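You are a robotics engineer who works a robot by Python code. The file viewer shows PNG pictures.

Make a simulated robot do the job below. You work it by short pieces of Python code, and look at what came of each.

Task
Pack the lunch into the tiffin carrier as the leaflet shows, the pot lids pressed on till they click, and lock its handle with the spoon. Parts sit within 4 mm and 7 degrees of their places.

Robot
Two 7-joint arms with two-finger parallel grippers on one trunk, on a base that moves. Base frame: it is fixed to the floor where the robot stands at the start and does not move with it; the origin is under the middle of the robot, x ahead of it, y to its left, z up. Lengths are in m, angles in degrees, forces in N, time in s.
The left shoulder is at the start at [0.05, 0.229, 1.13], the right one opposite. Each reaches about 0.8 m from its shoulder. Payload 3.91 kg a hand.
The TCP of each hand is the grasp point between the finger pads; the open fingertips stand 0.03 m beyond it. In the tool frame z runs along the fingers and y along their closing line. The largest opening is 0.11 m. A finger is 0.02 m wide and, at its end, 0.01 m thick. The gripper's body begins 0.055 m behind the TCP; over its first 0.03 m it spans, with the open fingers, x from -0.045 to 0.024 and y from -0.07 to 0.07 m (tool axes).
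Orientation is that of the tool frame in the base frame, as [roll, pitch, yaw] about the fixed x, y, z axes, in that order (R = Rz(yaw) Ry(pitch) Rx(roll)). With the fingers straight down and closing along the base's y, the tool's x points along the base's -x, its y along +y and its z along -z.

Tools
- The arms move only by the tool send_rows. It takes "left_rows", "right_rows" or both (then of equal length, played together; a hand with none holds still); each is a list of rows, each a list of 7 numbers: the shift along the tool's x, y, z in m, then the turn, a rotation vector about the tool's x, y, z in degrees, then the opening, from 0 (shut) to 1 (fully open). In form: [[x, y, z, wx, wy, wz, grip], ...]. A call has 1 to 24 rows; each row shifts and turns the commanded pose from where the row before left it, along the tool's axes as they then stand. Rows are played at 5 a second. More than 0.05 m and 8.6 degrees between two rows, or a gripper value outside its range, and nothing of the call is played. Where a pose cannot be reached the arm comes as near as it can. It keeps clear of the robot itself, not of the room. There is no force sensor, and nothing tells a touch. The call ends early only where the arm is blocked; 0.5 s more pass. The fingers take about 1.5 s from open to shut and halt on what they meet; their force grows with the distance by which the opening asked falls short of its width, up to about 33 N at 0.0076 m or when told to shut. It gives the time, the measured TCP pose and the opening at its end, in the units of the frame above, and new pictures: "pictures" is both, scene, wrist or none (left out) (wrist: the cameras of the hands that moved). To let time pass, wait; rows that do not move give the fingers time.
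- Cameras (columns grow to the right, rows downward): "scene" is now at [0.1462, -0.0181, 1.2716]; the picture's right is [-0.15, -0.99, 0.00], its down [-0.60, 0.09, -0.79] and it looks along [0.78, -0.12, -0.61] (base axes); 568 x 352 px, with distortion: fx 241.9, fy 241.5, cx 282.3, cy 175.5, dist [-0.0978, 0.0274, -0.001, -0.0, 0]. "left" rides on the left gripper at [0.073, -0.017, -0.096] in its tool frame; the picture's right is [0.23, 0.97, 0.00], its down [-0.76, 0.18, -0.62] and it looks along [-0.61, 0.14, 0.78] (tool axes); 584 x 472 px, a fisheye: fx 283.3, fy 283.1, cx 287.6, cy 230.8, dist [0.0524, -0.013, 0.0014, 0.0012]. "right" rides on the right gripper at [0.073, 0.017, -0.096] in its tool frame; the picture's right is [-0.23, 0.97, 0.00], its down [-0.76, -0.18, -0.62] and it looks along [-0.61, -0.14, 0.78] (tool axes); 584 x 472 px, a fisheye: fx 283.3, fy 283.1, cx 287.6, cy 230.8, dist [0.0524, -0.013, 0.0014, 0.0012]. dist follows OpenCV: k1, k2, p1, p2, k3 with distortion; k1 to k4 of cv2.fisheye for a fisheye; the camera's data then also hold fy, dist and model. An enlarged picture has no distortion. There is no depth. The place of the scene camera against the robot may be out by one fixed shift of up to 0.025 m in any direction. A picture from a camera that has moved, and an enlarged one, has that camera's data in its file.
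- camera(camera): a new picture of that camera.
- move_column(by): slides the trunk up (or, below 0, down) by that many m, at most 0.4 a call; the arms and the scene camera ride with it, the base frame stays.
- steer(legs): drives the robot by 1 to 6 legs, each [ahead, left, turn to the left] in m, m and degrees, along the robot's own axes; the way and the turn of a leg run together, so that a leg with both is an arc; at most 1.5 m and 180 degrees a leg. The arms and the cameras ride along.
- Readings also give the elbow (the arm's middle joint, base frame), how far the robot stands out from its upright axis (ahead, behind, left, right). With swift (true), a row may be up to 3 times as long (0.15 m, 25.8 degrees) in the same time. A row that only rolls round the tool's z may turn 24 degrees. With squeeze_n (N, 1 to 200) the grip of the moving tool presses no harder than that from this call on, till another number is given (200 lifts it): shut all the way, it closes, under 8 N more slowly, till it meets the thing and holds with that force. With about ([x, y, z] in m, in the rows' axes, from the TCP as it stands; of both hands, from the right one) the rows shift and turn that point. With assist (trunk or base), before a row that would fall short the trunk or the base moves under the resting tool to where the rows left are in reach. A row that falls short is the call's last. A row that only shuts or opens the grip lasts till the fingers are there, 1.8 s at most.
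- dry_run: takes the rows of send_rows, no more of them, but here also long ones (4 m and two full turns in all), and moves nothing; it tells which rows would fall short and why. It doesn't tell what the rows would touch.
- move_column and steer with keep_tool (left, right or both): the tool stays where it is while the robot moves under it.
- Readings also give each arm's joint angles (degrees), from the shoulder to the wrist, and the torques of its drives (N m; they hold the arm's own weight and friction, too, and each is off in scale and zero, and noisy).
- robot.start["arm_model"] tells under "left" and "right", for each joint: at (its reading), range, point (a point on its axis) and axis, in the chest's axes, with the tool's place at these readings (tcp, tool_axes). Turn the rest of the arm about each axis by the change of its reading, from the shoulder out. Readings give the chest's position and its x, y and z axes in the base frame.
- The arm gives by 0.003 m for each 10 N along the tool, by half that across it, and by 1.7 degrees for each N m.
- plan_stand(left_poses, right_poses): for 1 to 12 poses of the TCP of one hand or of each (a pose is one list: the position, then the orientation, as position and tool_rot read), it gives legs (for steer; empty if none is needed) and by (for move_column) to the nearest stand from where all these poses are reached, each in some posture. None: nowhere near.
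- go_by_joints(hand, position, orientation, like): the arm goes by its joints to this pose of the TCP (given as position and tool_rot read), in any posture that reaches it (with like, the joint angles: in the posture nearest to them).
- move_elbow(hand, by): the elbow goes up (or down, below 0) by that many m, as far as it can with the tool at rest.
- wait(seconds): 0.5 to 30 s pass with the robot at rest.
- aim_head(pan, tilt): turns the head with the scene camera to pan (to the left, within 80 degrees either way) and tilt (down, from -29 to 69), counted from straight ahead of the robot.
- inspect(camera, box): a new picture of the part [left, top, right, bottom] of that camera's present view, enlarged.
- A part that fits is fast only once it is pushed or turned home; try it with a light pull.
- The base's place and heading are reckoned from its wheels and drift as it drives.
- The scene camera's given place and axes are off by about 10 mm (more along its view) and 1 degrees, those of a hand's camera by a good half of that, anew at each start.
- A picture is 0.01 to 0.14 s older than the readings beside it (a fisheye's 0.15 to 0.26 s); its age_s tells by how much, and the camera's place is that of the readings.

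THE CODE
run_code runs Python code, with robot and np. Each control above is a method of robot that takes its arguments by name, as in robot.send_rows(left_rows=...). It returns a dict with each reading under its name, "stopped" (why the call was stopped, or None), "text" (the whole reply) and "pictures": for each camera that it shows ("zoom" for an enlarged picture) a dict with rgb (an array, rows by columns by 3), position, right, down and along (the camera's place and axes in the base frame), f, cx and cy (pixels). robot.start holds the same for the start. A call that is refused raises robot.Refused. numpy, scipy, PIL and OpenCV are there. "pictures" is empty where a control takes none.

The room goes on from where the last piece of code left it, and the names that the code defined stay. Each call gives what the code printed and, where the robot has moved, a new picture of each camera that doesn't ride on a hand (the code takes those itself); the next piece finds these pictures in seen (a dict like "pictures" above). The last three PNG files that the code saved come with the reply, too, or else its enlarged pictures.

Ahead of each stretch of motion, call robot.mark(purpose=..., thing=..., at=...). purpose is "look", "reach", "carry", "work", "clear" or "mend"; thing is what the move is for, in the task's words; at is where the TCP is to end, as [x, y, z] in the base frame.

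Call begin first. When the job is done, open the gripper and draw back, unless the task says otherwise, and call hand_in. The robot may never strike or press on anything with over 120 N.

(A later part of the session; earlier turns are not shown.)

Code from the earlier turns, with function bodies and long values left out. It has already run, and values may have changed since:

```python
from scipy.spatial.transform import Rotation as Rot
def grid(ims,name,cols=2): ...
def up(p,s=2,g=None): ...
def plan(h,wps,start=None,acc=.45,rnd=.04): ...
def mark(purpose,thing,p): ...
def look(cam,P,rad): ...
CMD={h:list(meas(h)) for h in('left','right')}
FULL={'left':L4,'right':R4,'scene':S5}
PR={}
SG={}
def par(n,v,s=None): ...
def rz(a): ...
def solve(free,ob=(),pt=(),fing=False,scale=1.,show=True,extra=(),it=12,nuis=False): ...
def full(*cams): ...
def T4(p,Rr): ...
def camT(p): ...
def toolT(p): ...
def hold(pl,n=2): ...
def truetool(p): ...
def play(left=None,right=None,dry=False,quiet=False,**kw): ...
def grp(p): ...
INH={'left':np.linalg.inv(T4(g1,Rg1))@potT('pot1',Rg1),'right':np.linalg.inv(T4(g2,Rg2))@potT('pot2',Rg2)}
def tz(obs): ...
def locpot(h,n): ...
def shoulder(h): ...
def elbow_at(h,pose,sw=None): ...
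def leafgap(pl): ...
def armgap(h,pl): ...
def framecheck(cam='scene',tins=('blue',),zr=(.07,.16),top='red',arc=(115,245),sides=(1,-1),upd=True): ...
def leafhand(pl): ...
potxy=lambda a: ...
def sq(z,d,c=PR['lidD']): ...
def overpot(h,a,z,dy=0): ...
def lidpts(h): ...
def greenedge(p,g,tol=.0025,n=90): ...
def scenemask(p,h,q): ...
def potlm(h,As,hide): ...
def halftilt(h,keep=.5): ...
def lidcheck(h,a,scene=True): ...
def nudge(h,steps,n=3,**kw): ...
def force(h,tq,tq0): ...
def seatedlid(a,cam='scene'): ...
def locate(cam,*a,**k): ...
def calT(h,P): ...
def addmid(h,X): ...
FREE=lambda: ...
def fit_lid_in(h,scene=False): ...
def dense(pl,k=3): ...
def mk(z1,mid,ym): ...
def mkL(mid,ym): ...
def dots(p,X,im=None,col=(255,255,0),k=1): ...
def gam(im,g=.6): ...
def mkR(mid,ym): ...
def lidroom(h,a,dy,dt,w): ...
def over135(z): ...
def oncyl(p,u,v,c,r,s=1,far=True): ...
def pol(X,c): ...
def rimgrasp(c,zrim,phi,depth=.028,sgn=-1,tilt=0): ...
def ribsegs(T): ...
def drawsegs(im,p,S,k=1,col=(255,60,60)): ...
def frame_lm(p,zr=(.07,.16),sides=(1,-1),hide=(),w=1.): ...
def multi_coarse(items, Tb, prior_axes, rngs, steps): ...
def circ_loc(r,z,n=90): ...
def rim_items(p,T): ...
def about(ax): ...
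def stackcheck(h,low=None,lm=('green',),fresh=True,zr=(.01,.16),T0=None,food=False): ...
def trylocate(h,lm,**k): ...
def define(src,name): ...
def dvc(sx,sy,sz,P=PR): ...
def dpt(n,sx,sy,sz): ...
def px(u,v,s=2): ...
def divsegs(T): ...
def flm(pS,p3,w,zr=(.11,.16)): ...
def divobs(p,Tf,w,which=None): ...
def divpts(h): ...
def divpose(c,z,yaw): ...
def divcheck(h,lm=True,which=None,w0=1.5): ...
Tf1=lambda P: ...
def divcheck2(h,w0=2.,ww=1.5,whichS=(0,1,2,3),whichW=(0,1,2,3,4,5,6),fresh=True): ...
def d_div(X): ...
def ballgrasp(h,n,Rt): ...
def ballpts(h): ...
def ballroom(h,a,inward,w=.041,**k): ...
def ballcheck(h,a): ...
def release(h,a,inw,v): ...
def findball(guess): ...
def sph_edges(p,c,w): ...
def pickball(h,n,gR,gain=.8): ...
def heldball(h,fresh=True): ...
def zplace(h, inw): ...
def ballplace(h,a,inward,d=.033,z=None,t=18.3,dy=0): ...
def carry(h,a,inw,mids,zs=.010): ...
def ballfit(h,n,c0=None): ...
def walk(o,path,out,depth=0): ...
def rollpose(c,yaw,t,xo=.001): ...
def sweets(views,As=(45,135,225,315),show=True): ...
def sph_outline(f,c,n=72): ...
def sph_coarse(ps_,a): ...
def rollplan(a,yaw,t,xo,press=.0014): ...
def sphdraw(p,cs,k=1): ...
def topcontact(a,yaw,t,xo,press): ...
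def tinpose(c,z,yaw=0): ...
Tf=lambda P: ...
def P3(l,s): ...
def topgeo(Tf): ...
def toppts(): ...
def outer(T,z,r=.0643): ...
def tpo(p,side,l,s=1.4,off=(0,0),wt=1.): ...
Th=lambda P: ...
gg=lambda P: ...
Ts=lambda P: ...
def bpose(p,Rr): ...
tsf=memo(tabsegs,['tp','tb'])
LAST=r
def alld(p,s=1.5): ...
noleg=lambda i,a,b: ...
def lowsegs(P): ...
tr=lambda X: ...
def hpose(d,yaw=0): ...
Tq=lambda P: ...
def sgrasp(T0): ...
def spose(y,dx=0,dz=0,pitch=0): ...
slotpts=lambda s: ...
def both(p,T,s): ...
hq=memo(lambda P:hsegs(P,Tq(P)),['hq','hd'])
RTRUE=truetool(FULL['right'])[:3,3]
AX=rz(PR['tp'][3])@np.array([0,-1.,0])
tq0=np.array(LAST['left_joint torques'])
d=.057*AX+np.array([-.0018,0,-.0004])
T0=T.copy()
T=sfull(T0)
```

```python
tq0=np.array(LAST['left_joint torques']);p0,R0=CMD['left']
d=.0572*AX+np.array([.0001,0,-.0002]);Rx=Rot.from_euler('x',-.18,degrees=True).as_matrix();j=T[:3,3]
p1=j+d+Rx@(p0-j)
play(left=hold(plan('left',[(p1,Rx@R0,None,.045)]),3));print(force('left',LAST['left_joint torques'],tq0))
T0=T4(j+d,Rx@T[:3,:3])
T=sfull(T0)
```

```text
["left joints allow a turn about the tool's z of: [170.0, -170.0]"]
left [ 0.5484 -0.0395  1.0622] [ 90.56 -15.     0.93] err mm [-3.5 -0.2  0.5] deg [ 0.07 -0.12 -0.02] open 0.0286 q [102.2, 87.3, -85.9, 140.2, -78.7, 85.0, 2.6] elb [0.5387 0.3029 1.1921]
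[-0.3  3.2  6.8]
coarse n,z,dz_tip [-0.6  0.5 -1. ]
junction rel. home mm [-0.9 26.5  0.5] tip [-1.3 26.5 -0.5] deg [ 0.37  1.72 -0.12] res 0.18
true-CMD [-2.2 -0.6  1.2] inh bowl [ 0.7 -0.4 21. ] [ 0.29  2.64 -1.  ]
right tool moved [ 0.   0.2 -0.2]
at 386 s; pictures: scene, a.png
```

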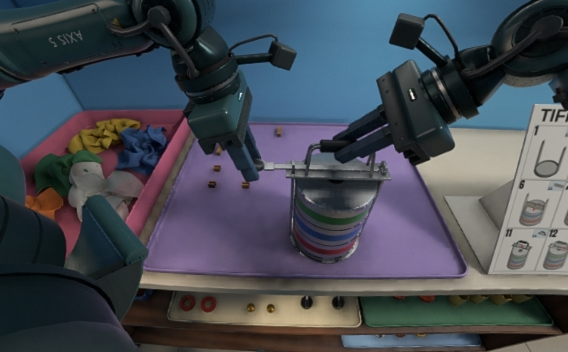

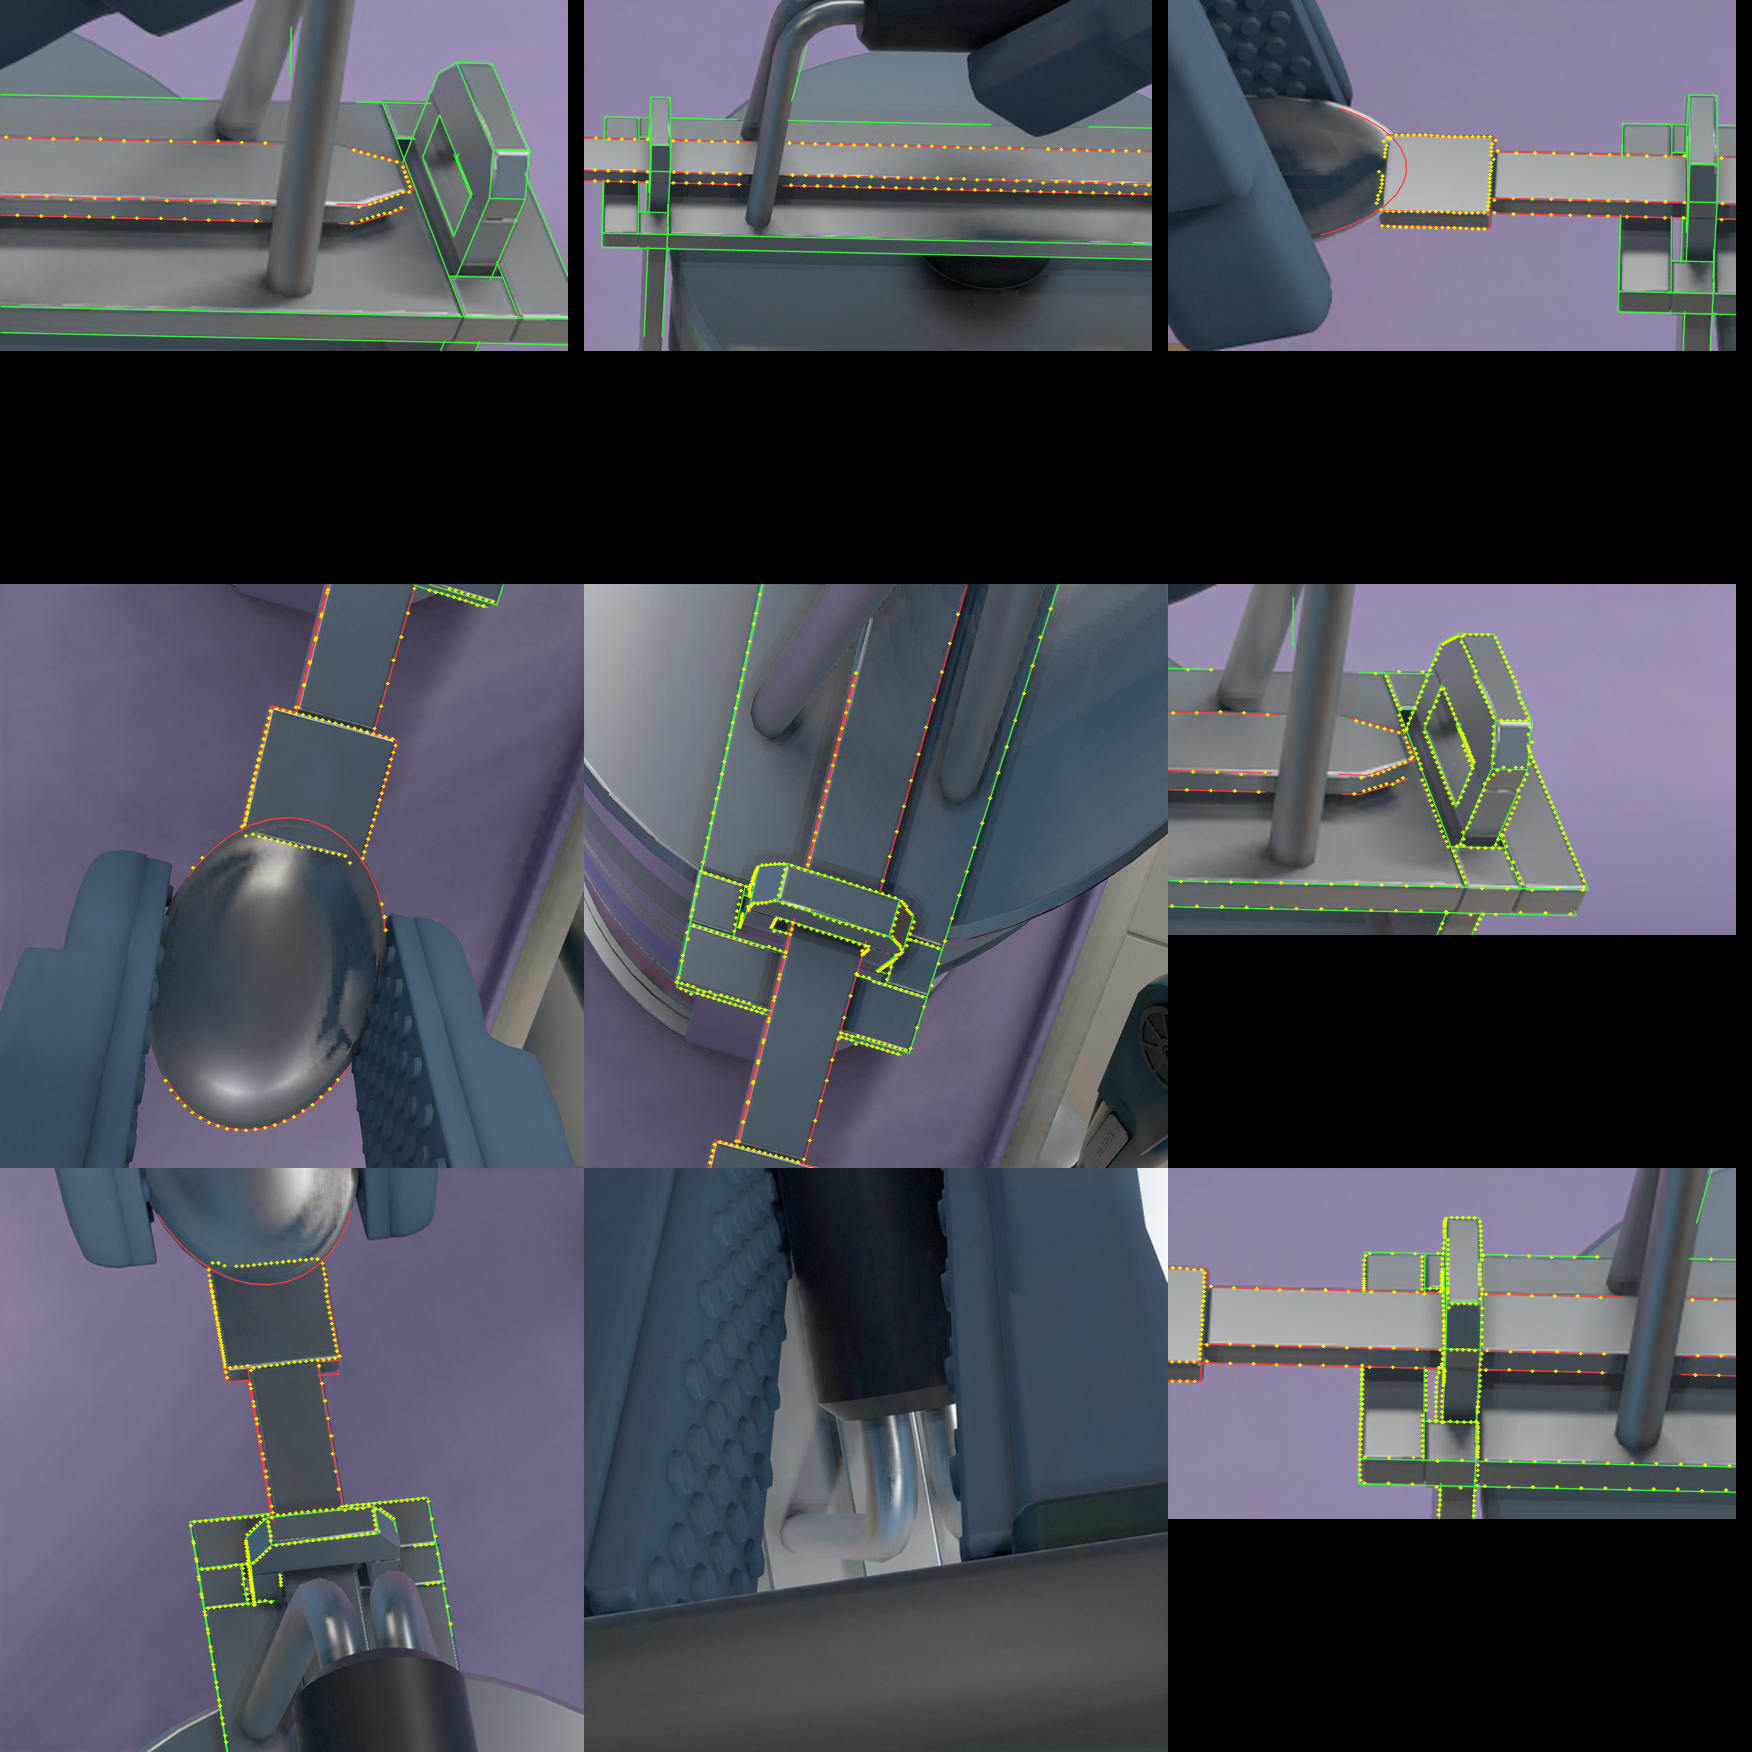

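```python
tq0=np.array(LAST['left_joint torques'])
d=.012*AX+np.array([.0007,0,.0001])
nudge('left',[(.003*AX+[.0006,0,.0001],.015),(d,.018)],n=3);print(force('left',LAST['left_joint torques'],tq0))
T0=T.copy();T0[:3,3]+=d
T=sfull(T0)
grid([up(SPICS[0],1.5,.7),up(SPICS[2],1.5,.7)],'b.png',2)
```

```text
["left joints allow a turn about the tool's z of: [170.0, -160.0]"]
left [ 0.5507 -0.0532  1.0619] [ 90.56 -15.     0.93] err mm [-1.9 -2.   0.1] deg [ 0.07 -0.12 -0.02] open 0.0286 q [101.7, 84.1, -86.0, 139.2, -79.5, 84.4, 4.8] elb [0.5484 0.292  1.1917]
[-0.1  0.6  1.3]
coarse n,z,dz_tip [-0.2 -0.2  0. ]
junction rel. home mm [-0.2 13.9  0.1] tip [-0.8 13.9 -0.7] deg [ 0.29  1.75 -0.18] res 0.18
true-CMD [-2.3 -1.2  0.4] inh bowl [ 0.8 -0.5 20.8] [ 0.21  2.62 -1.07]
right tool moved [ 0.   0.1 -0.1]
at 388 s; pictures: scene, a.png, b.png
```

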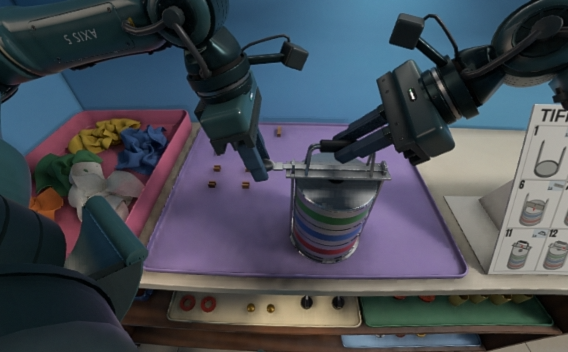

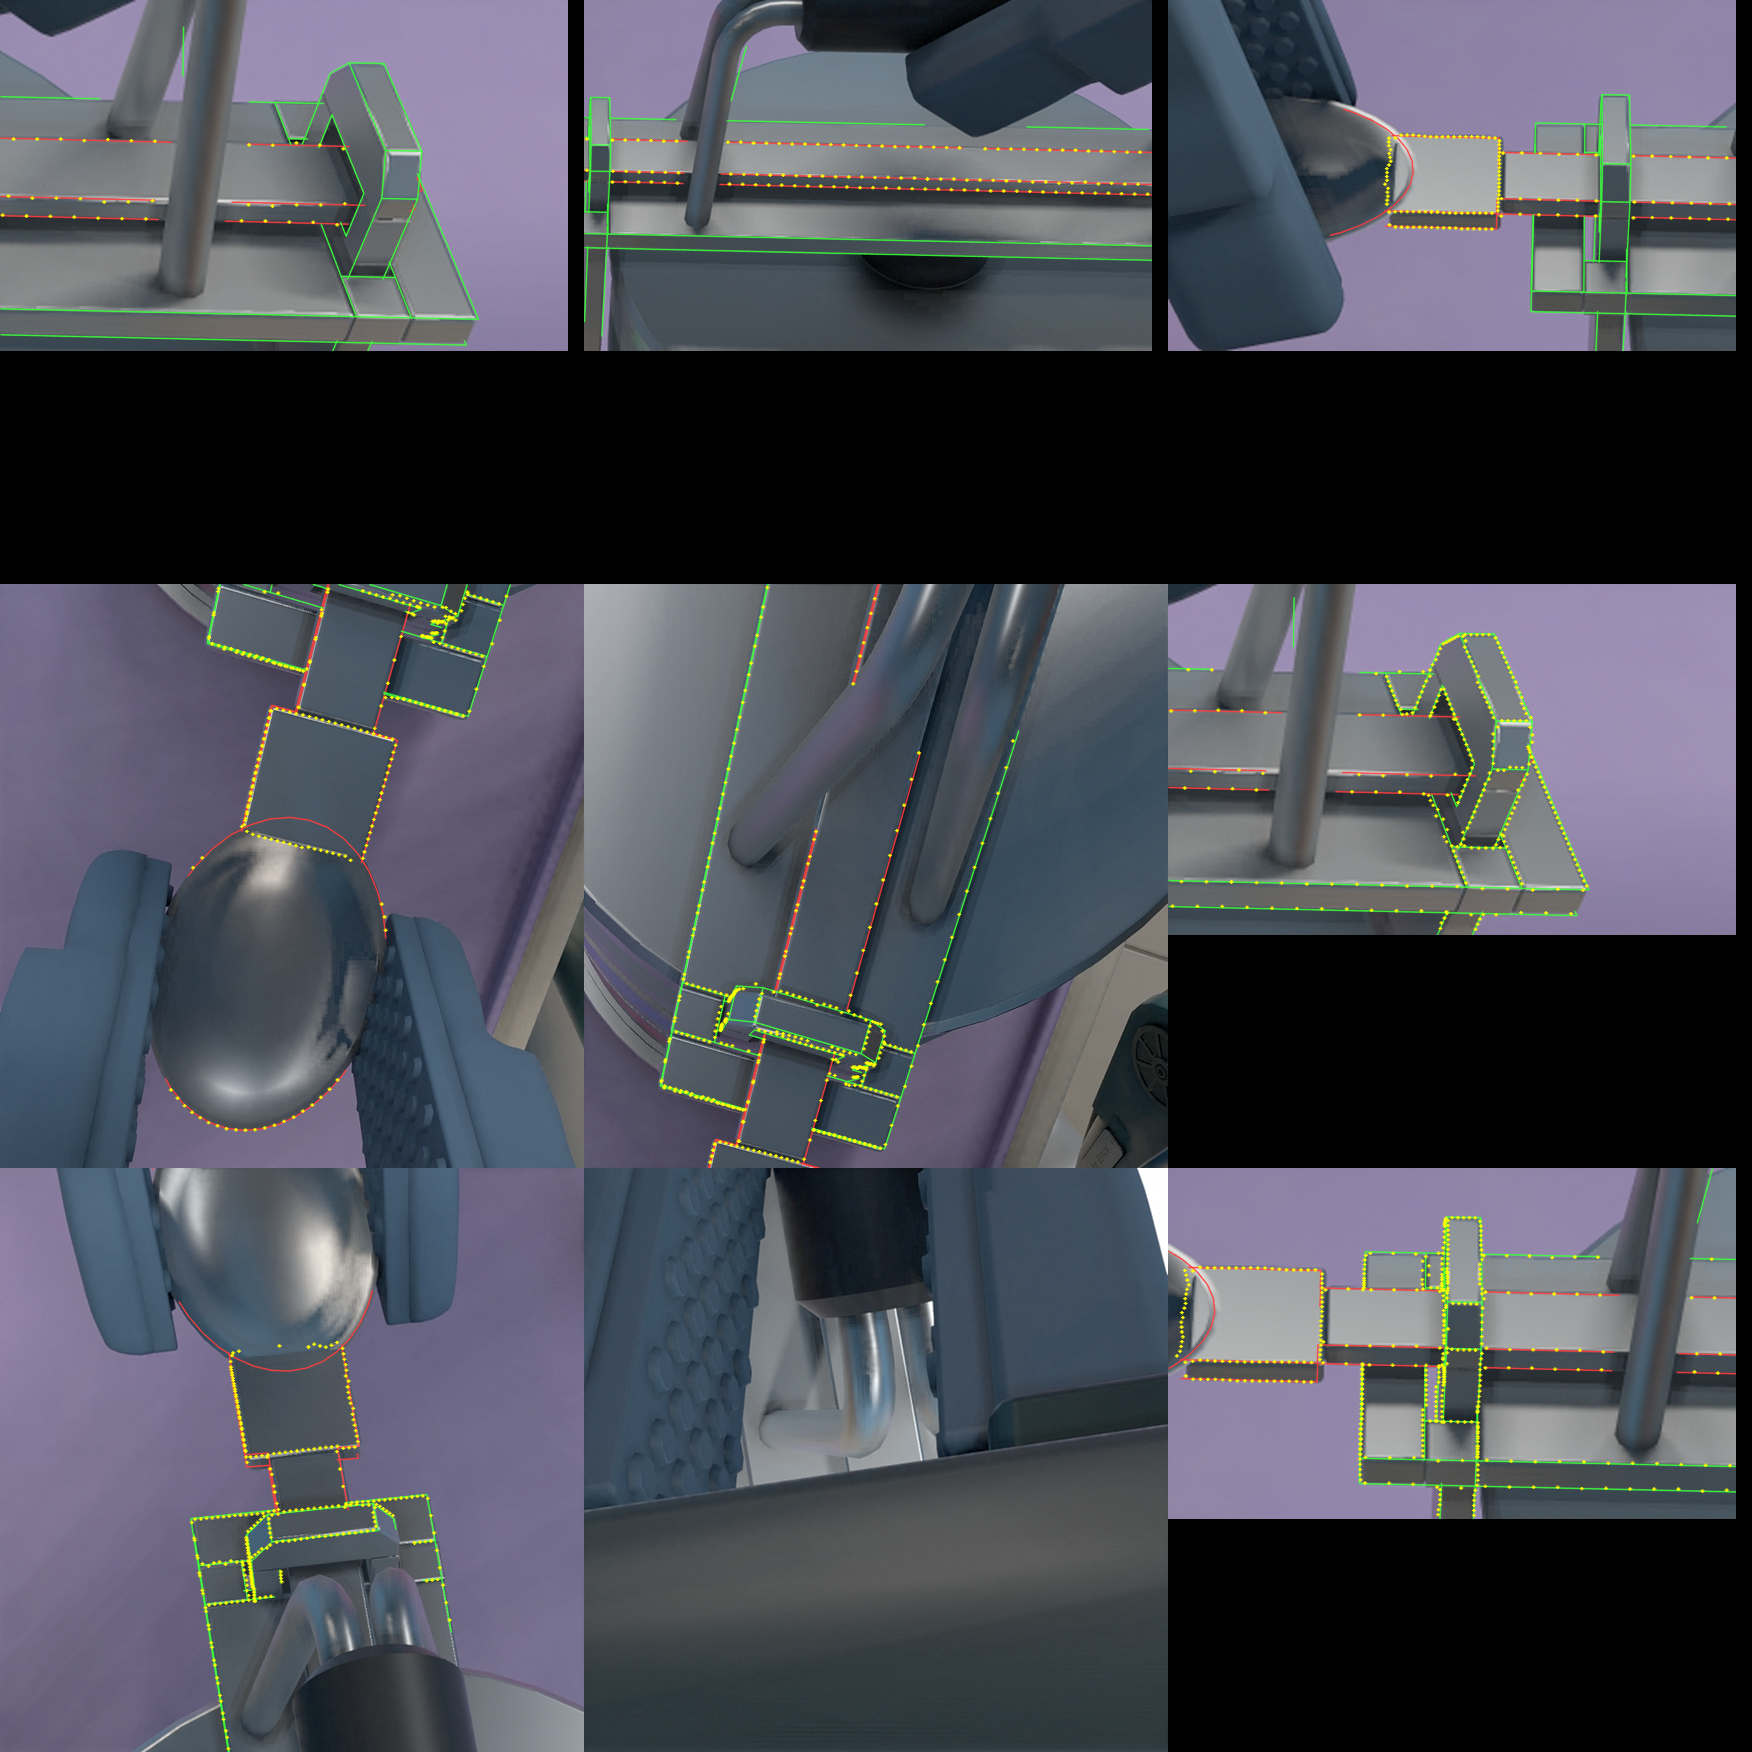

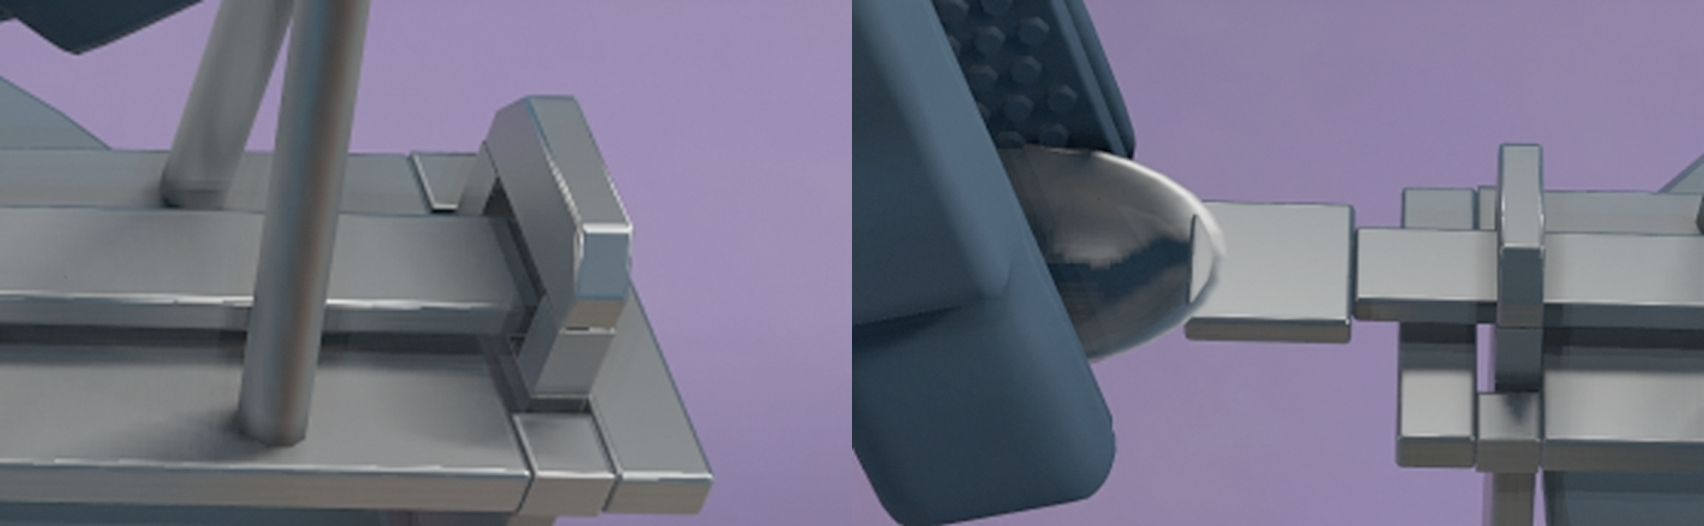

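```python
tq0=np.array(LAST['left_joint torques']);tqR=np.array(LAST['right_joint torques'])
d=.0143*AX+np.array([.0003,0,-.0007])
nudge('left',[(d,.018)],n=3);print(force('left',LAST['left_joint torques'],tq0),force('right',LAST['right_joint torques'],tqR))
T0=T.copy();T0[:3,3]+=d-.0005*AX
T=sfull(T0)
grid([up(SPICS[0],1.5,.7),up(SPICS[2],1.5,.7),up(SPICS[3],1.4,.7),up(SPICS[4],1.4,.7)],'b.png',2)
```

```text
["left joints allow a turn about the tool's z of: [180.0, -160.0]"]
left [ 0.5511 -0.0677  1.0612] [ 90.43 -14.8    0.84] err mm [-1.6 -2.2  0.1] deg [ 0.27 -0.02 -0.15] open 0.0286 q [101.3, 80.6, -86.0, 137.9, -80.2, 84.2, 6.9] elb [0.562  0.2789 1.1961]
[ 0.2 -4.5  1. ] [ 0.3  1.5 -0.2]
coarse n,z,dz_tip [-5.  -2.2 -1. ]
junction rel. home mm [-5.1  0.1 -2.8] tip [-5.8  0.1 -4.5] deg [ 0.62  1.23 -0.22] res 0.23
true-CMD [-7.5 -0.6 -1.8] inh bowl [ 1.  -0.5 20.7] [ 0.32  2.1  -1.05]
right tool moved [-0.   0.2 -0.2]
at 389 s; pictures: scene, a.png, b.png
```

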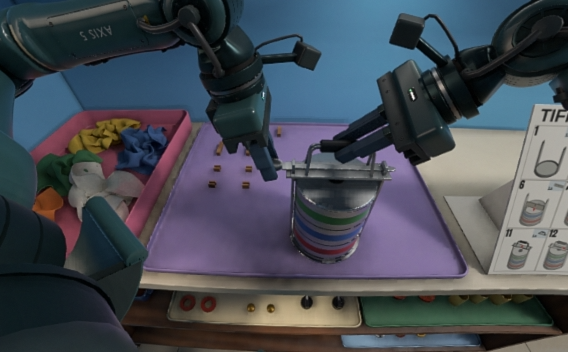

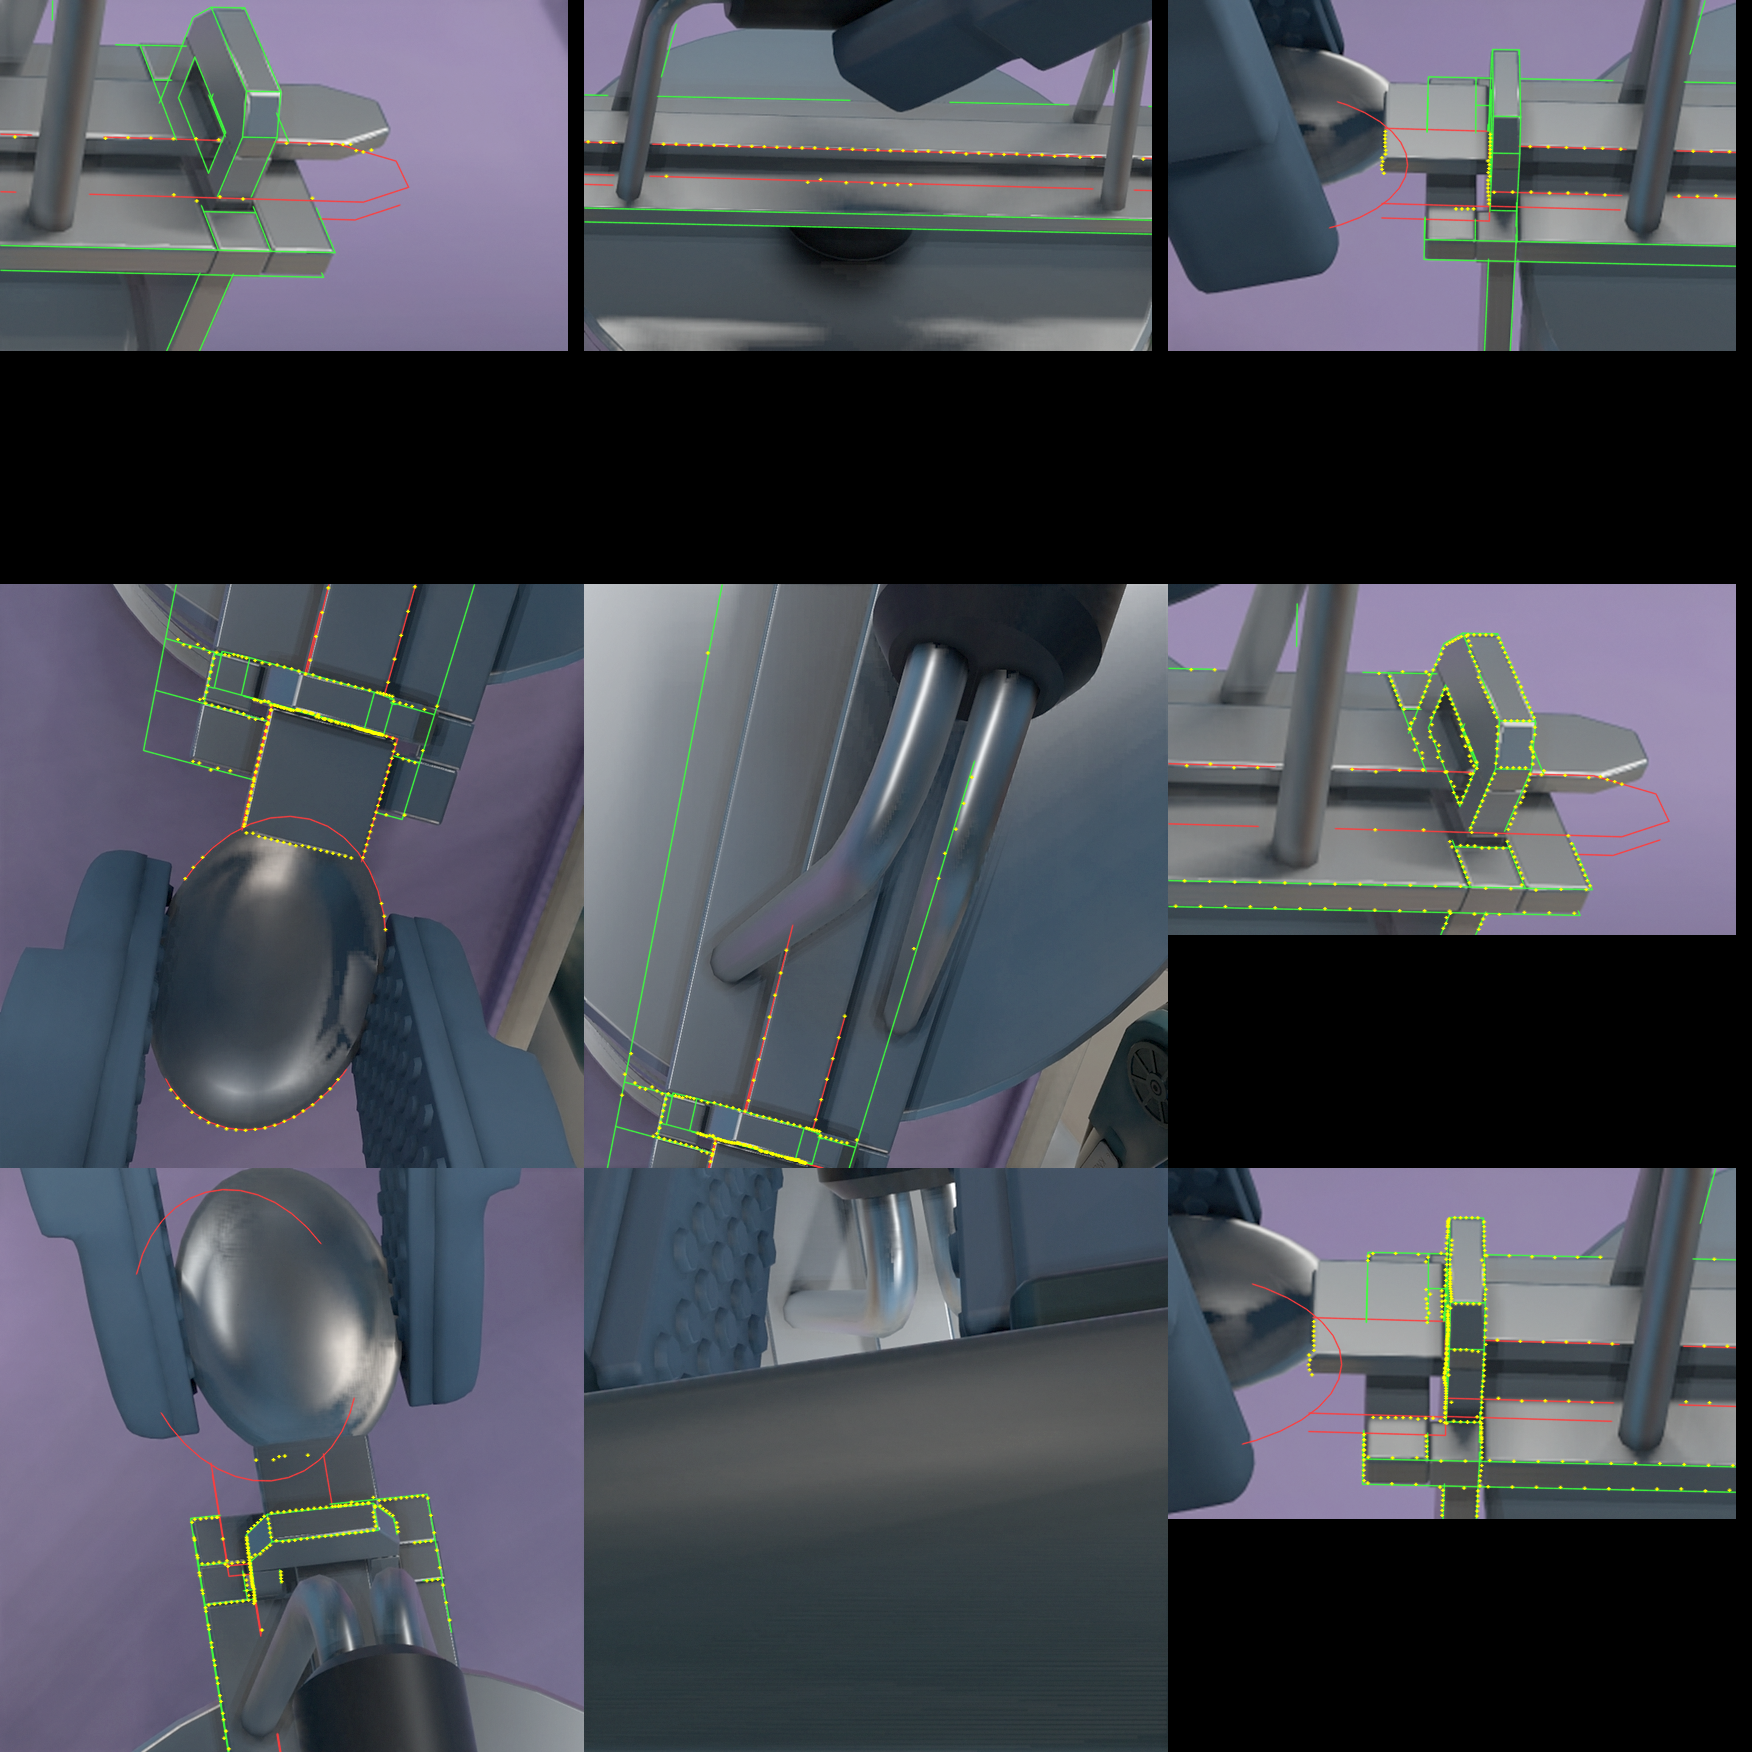

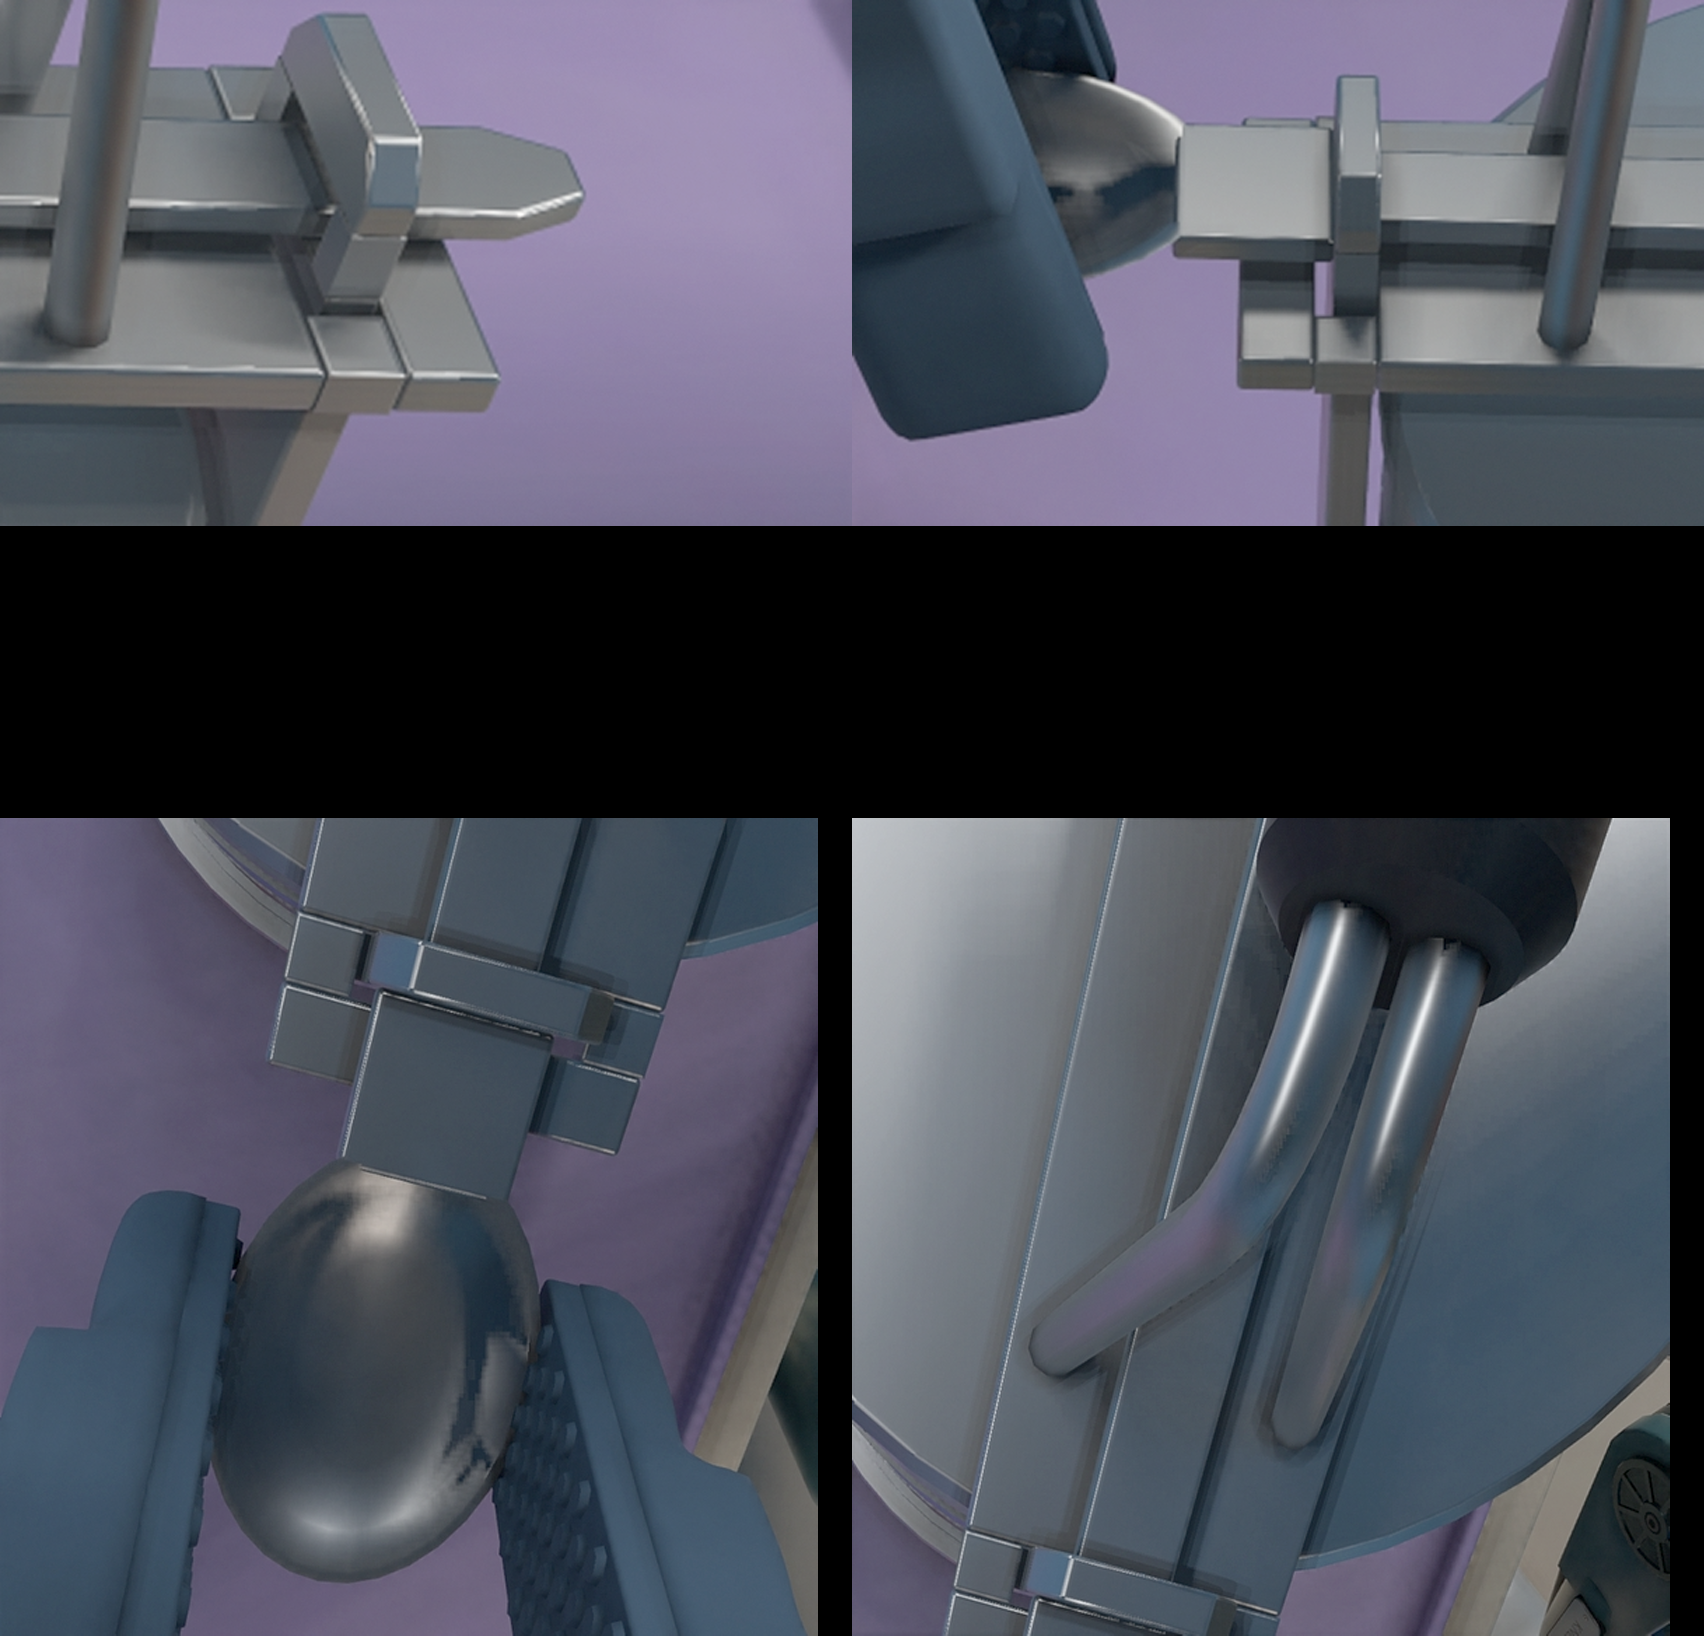

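```python
gL=grp(FULL['left']);PR[gL][:]=SG[gL][0];dd=(T0@np.linalg.inv(INH['left']))[:3,3]-truetool(FULL['left'])[:3,3];PR[gL][:3]+=camT(FULL['left'])[:3,:3].T@dd
T=scheck(T0,fresh=False,cams=('left','right'),ws=(.8,.6,.4))
```

```text
junction rel. home mm [ 0.6  0.1 -1.4] tip [ 0.7  0.1 -1.4] deg [0.03 1.62 0.05] res 0.27
true-CMD [-1.7 -0.6  0.4] inh bowl [ 0.7 -0.2 21.7] [-0.17  2.56 -0.88]
at 389 s; pictures: a.png
```

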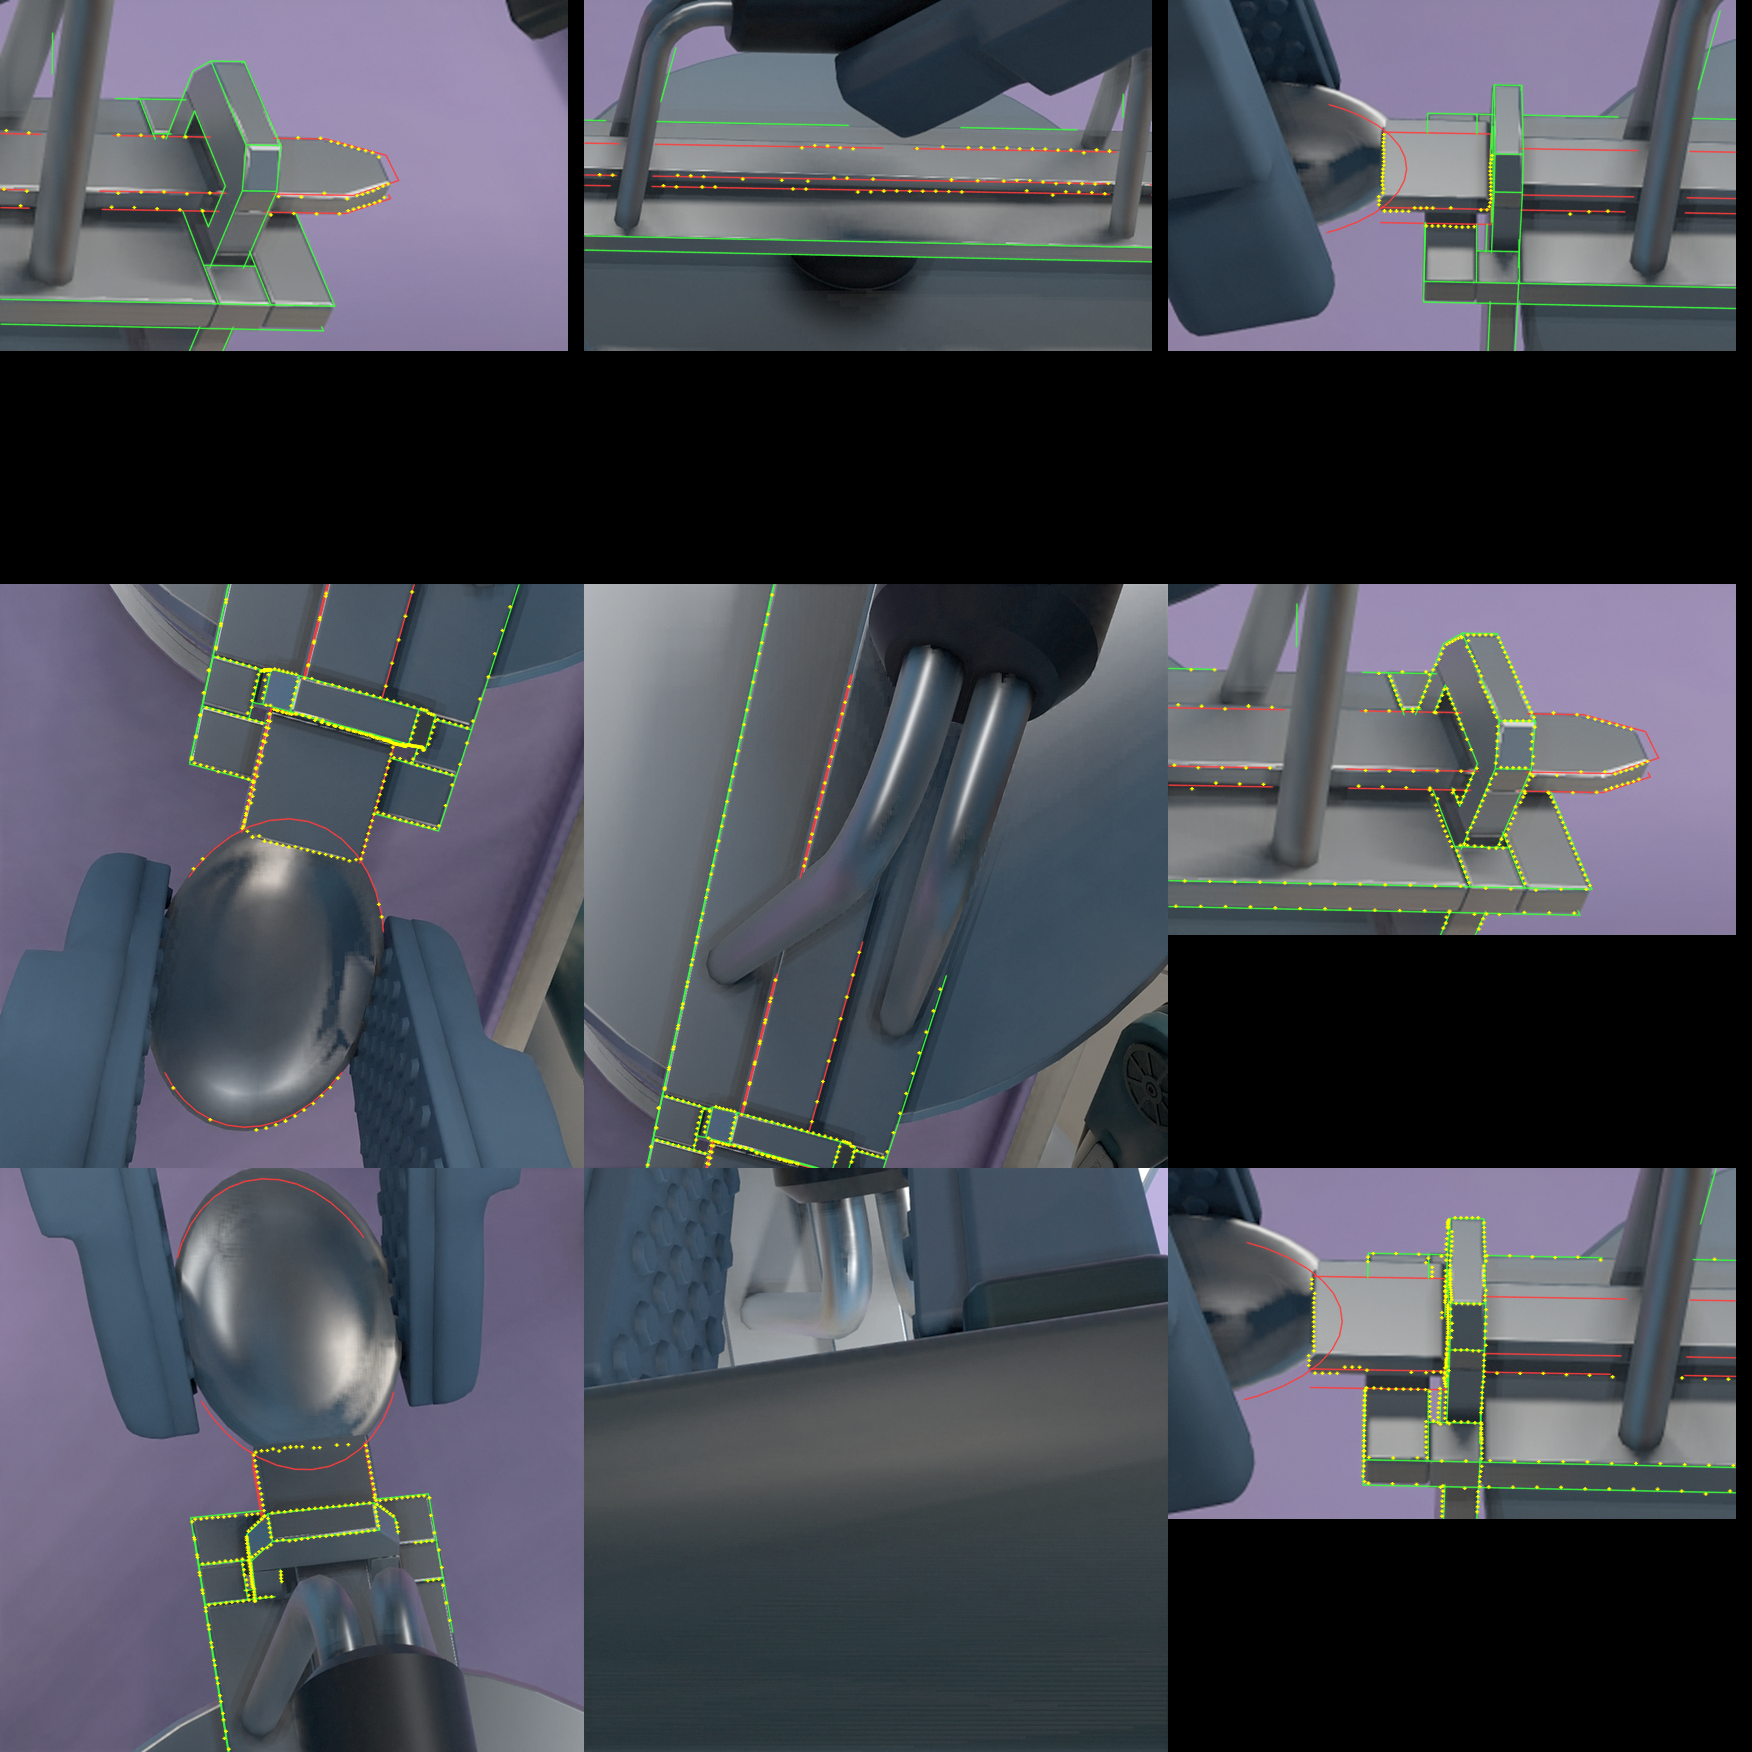

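```python
p0,R0=CMD['left']
mark('clear','spoon',p0+[.02,.09,.08])
play(left=[(p0-.0004*AX,R0,.033/.11),(p0-.0004*AX,R0,.05/.11),(p0-.0004*AX,R0,.05/.11)])
full('scene','left','right')
T0=slotT()@T4([.0005,.0003,-.0016],np.eye(3))
gR=grp(FULL['right']);v=SG[gR][0].copy();v[:3]=camT(FULL['right'])[:3,:3].T@(RTRUE-toolT(FULL['right'])[:3,3]);par(gR,v,[.0012]*3+[.002]*3)
gL=grp(FULL['left']);PR[gL][:3]=camT(FULL['left'])[:3,:3].T@(CMD['left'][0]+[-.0017,-.0008,.0008]-toolT(FULL['left'])[:3,3])
lm=[look('scene',TP(PR,[0,s*.068,.006]),.028) for s in(1,-1)]
for w in(1.5,1,.5):
    Hs=tabhulls(PR)+hhulls(PR,Tq(PR))+handsnow()+shulls(PR,T0);solve([],sum([wire(p,tsf,Hs,w)+wire(p,hq,Hs,w,keep=noleg) for p in lm],[]),nuis=True,show=False)
T=scheck(T0,held=False,fresh=False,cams=('left','right'),ws=(.8,.6,.4))
```

```text
["left joints allow a turn about the tool's z of: [170.0, -160.0]"]
left [ 0.5499 -0.0686  1.0626] [ 90.39 -15.11   1.03] err mm [-2.8 -3.5  1.5] deg [-0.03 -0.21 -0.2 ] open 0.0496 q [101.2, 80.8, -86.0, 138.0, -80.3, 83.8, 6.8] elb [0.5603 0.2795 1.1978]
junction rel. home mm [ 0.9  0.2 -1.6] tip [ 0.5  0.2 -1.7] deg [ 0.02  0.78 -0.15] res 0.19
at 390 s; pictures: scene, a.png
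```

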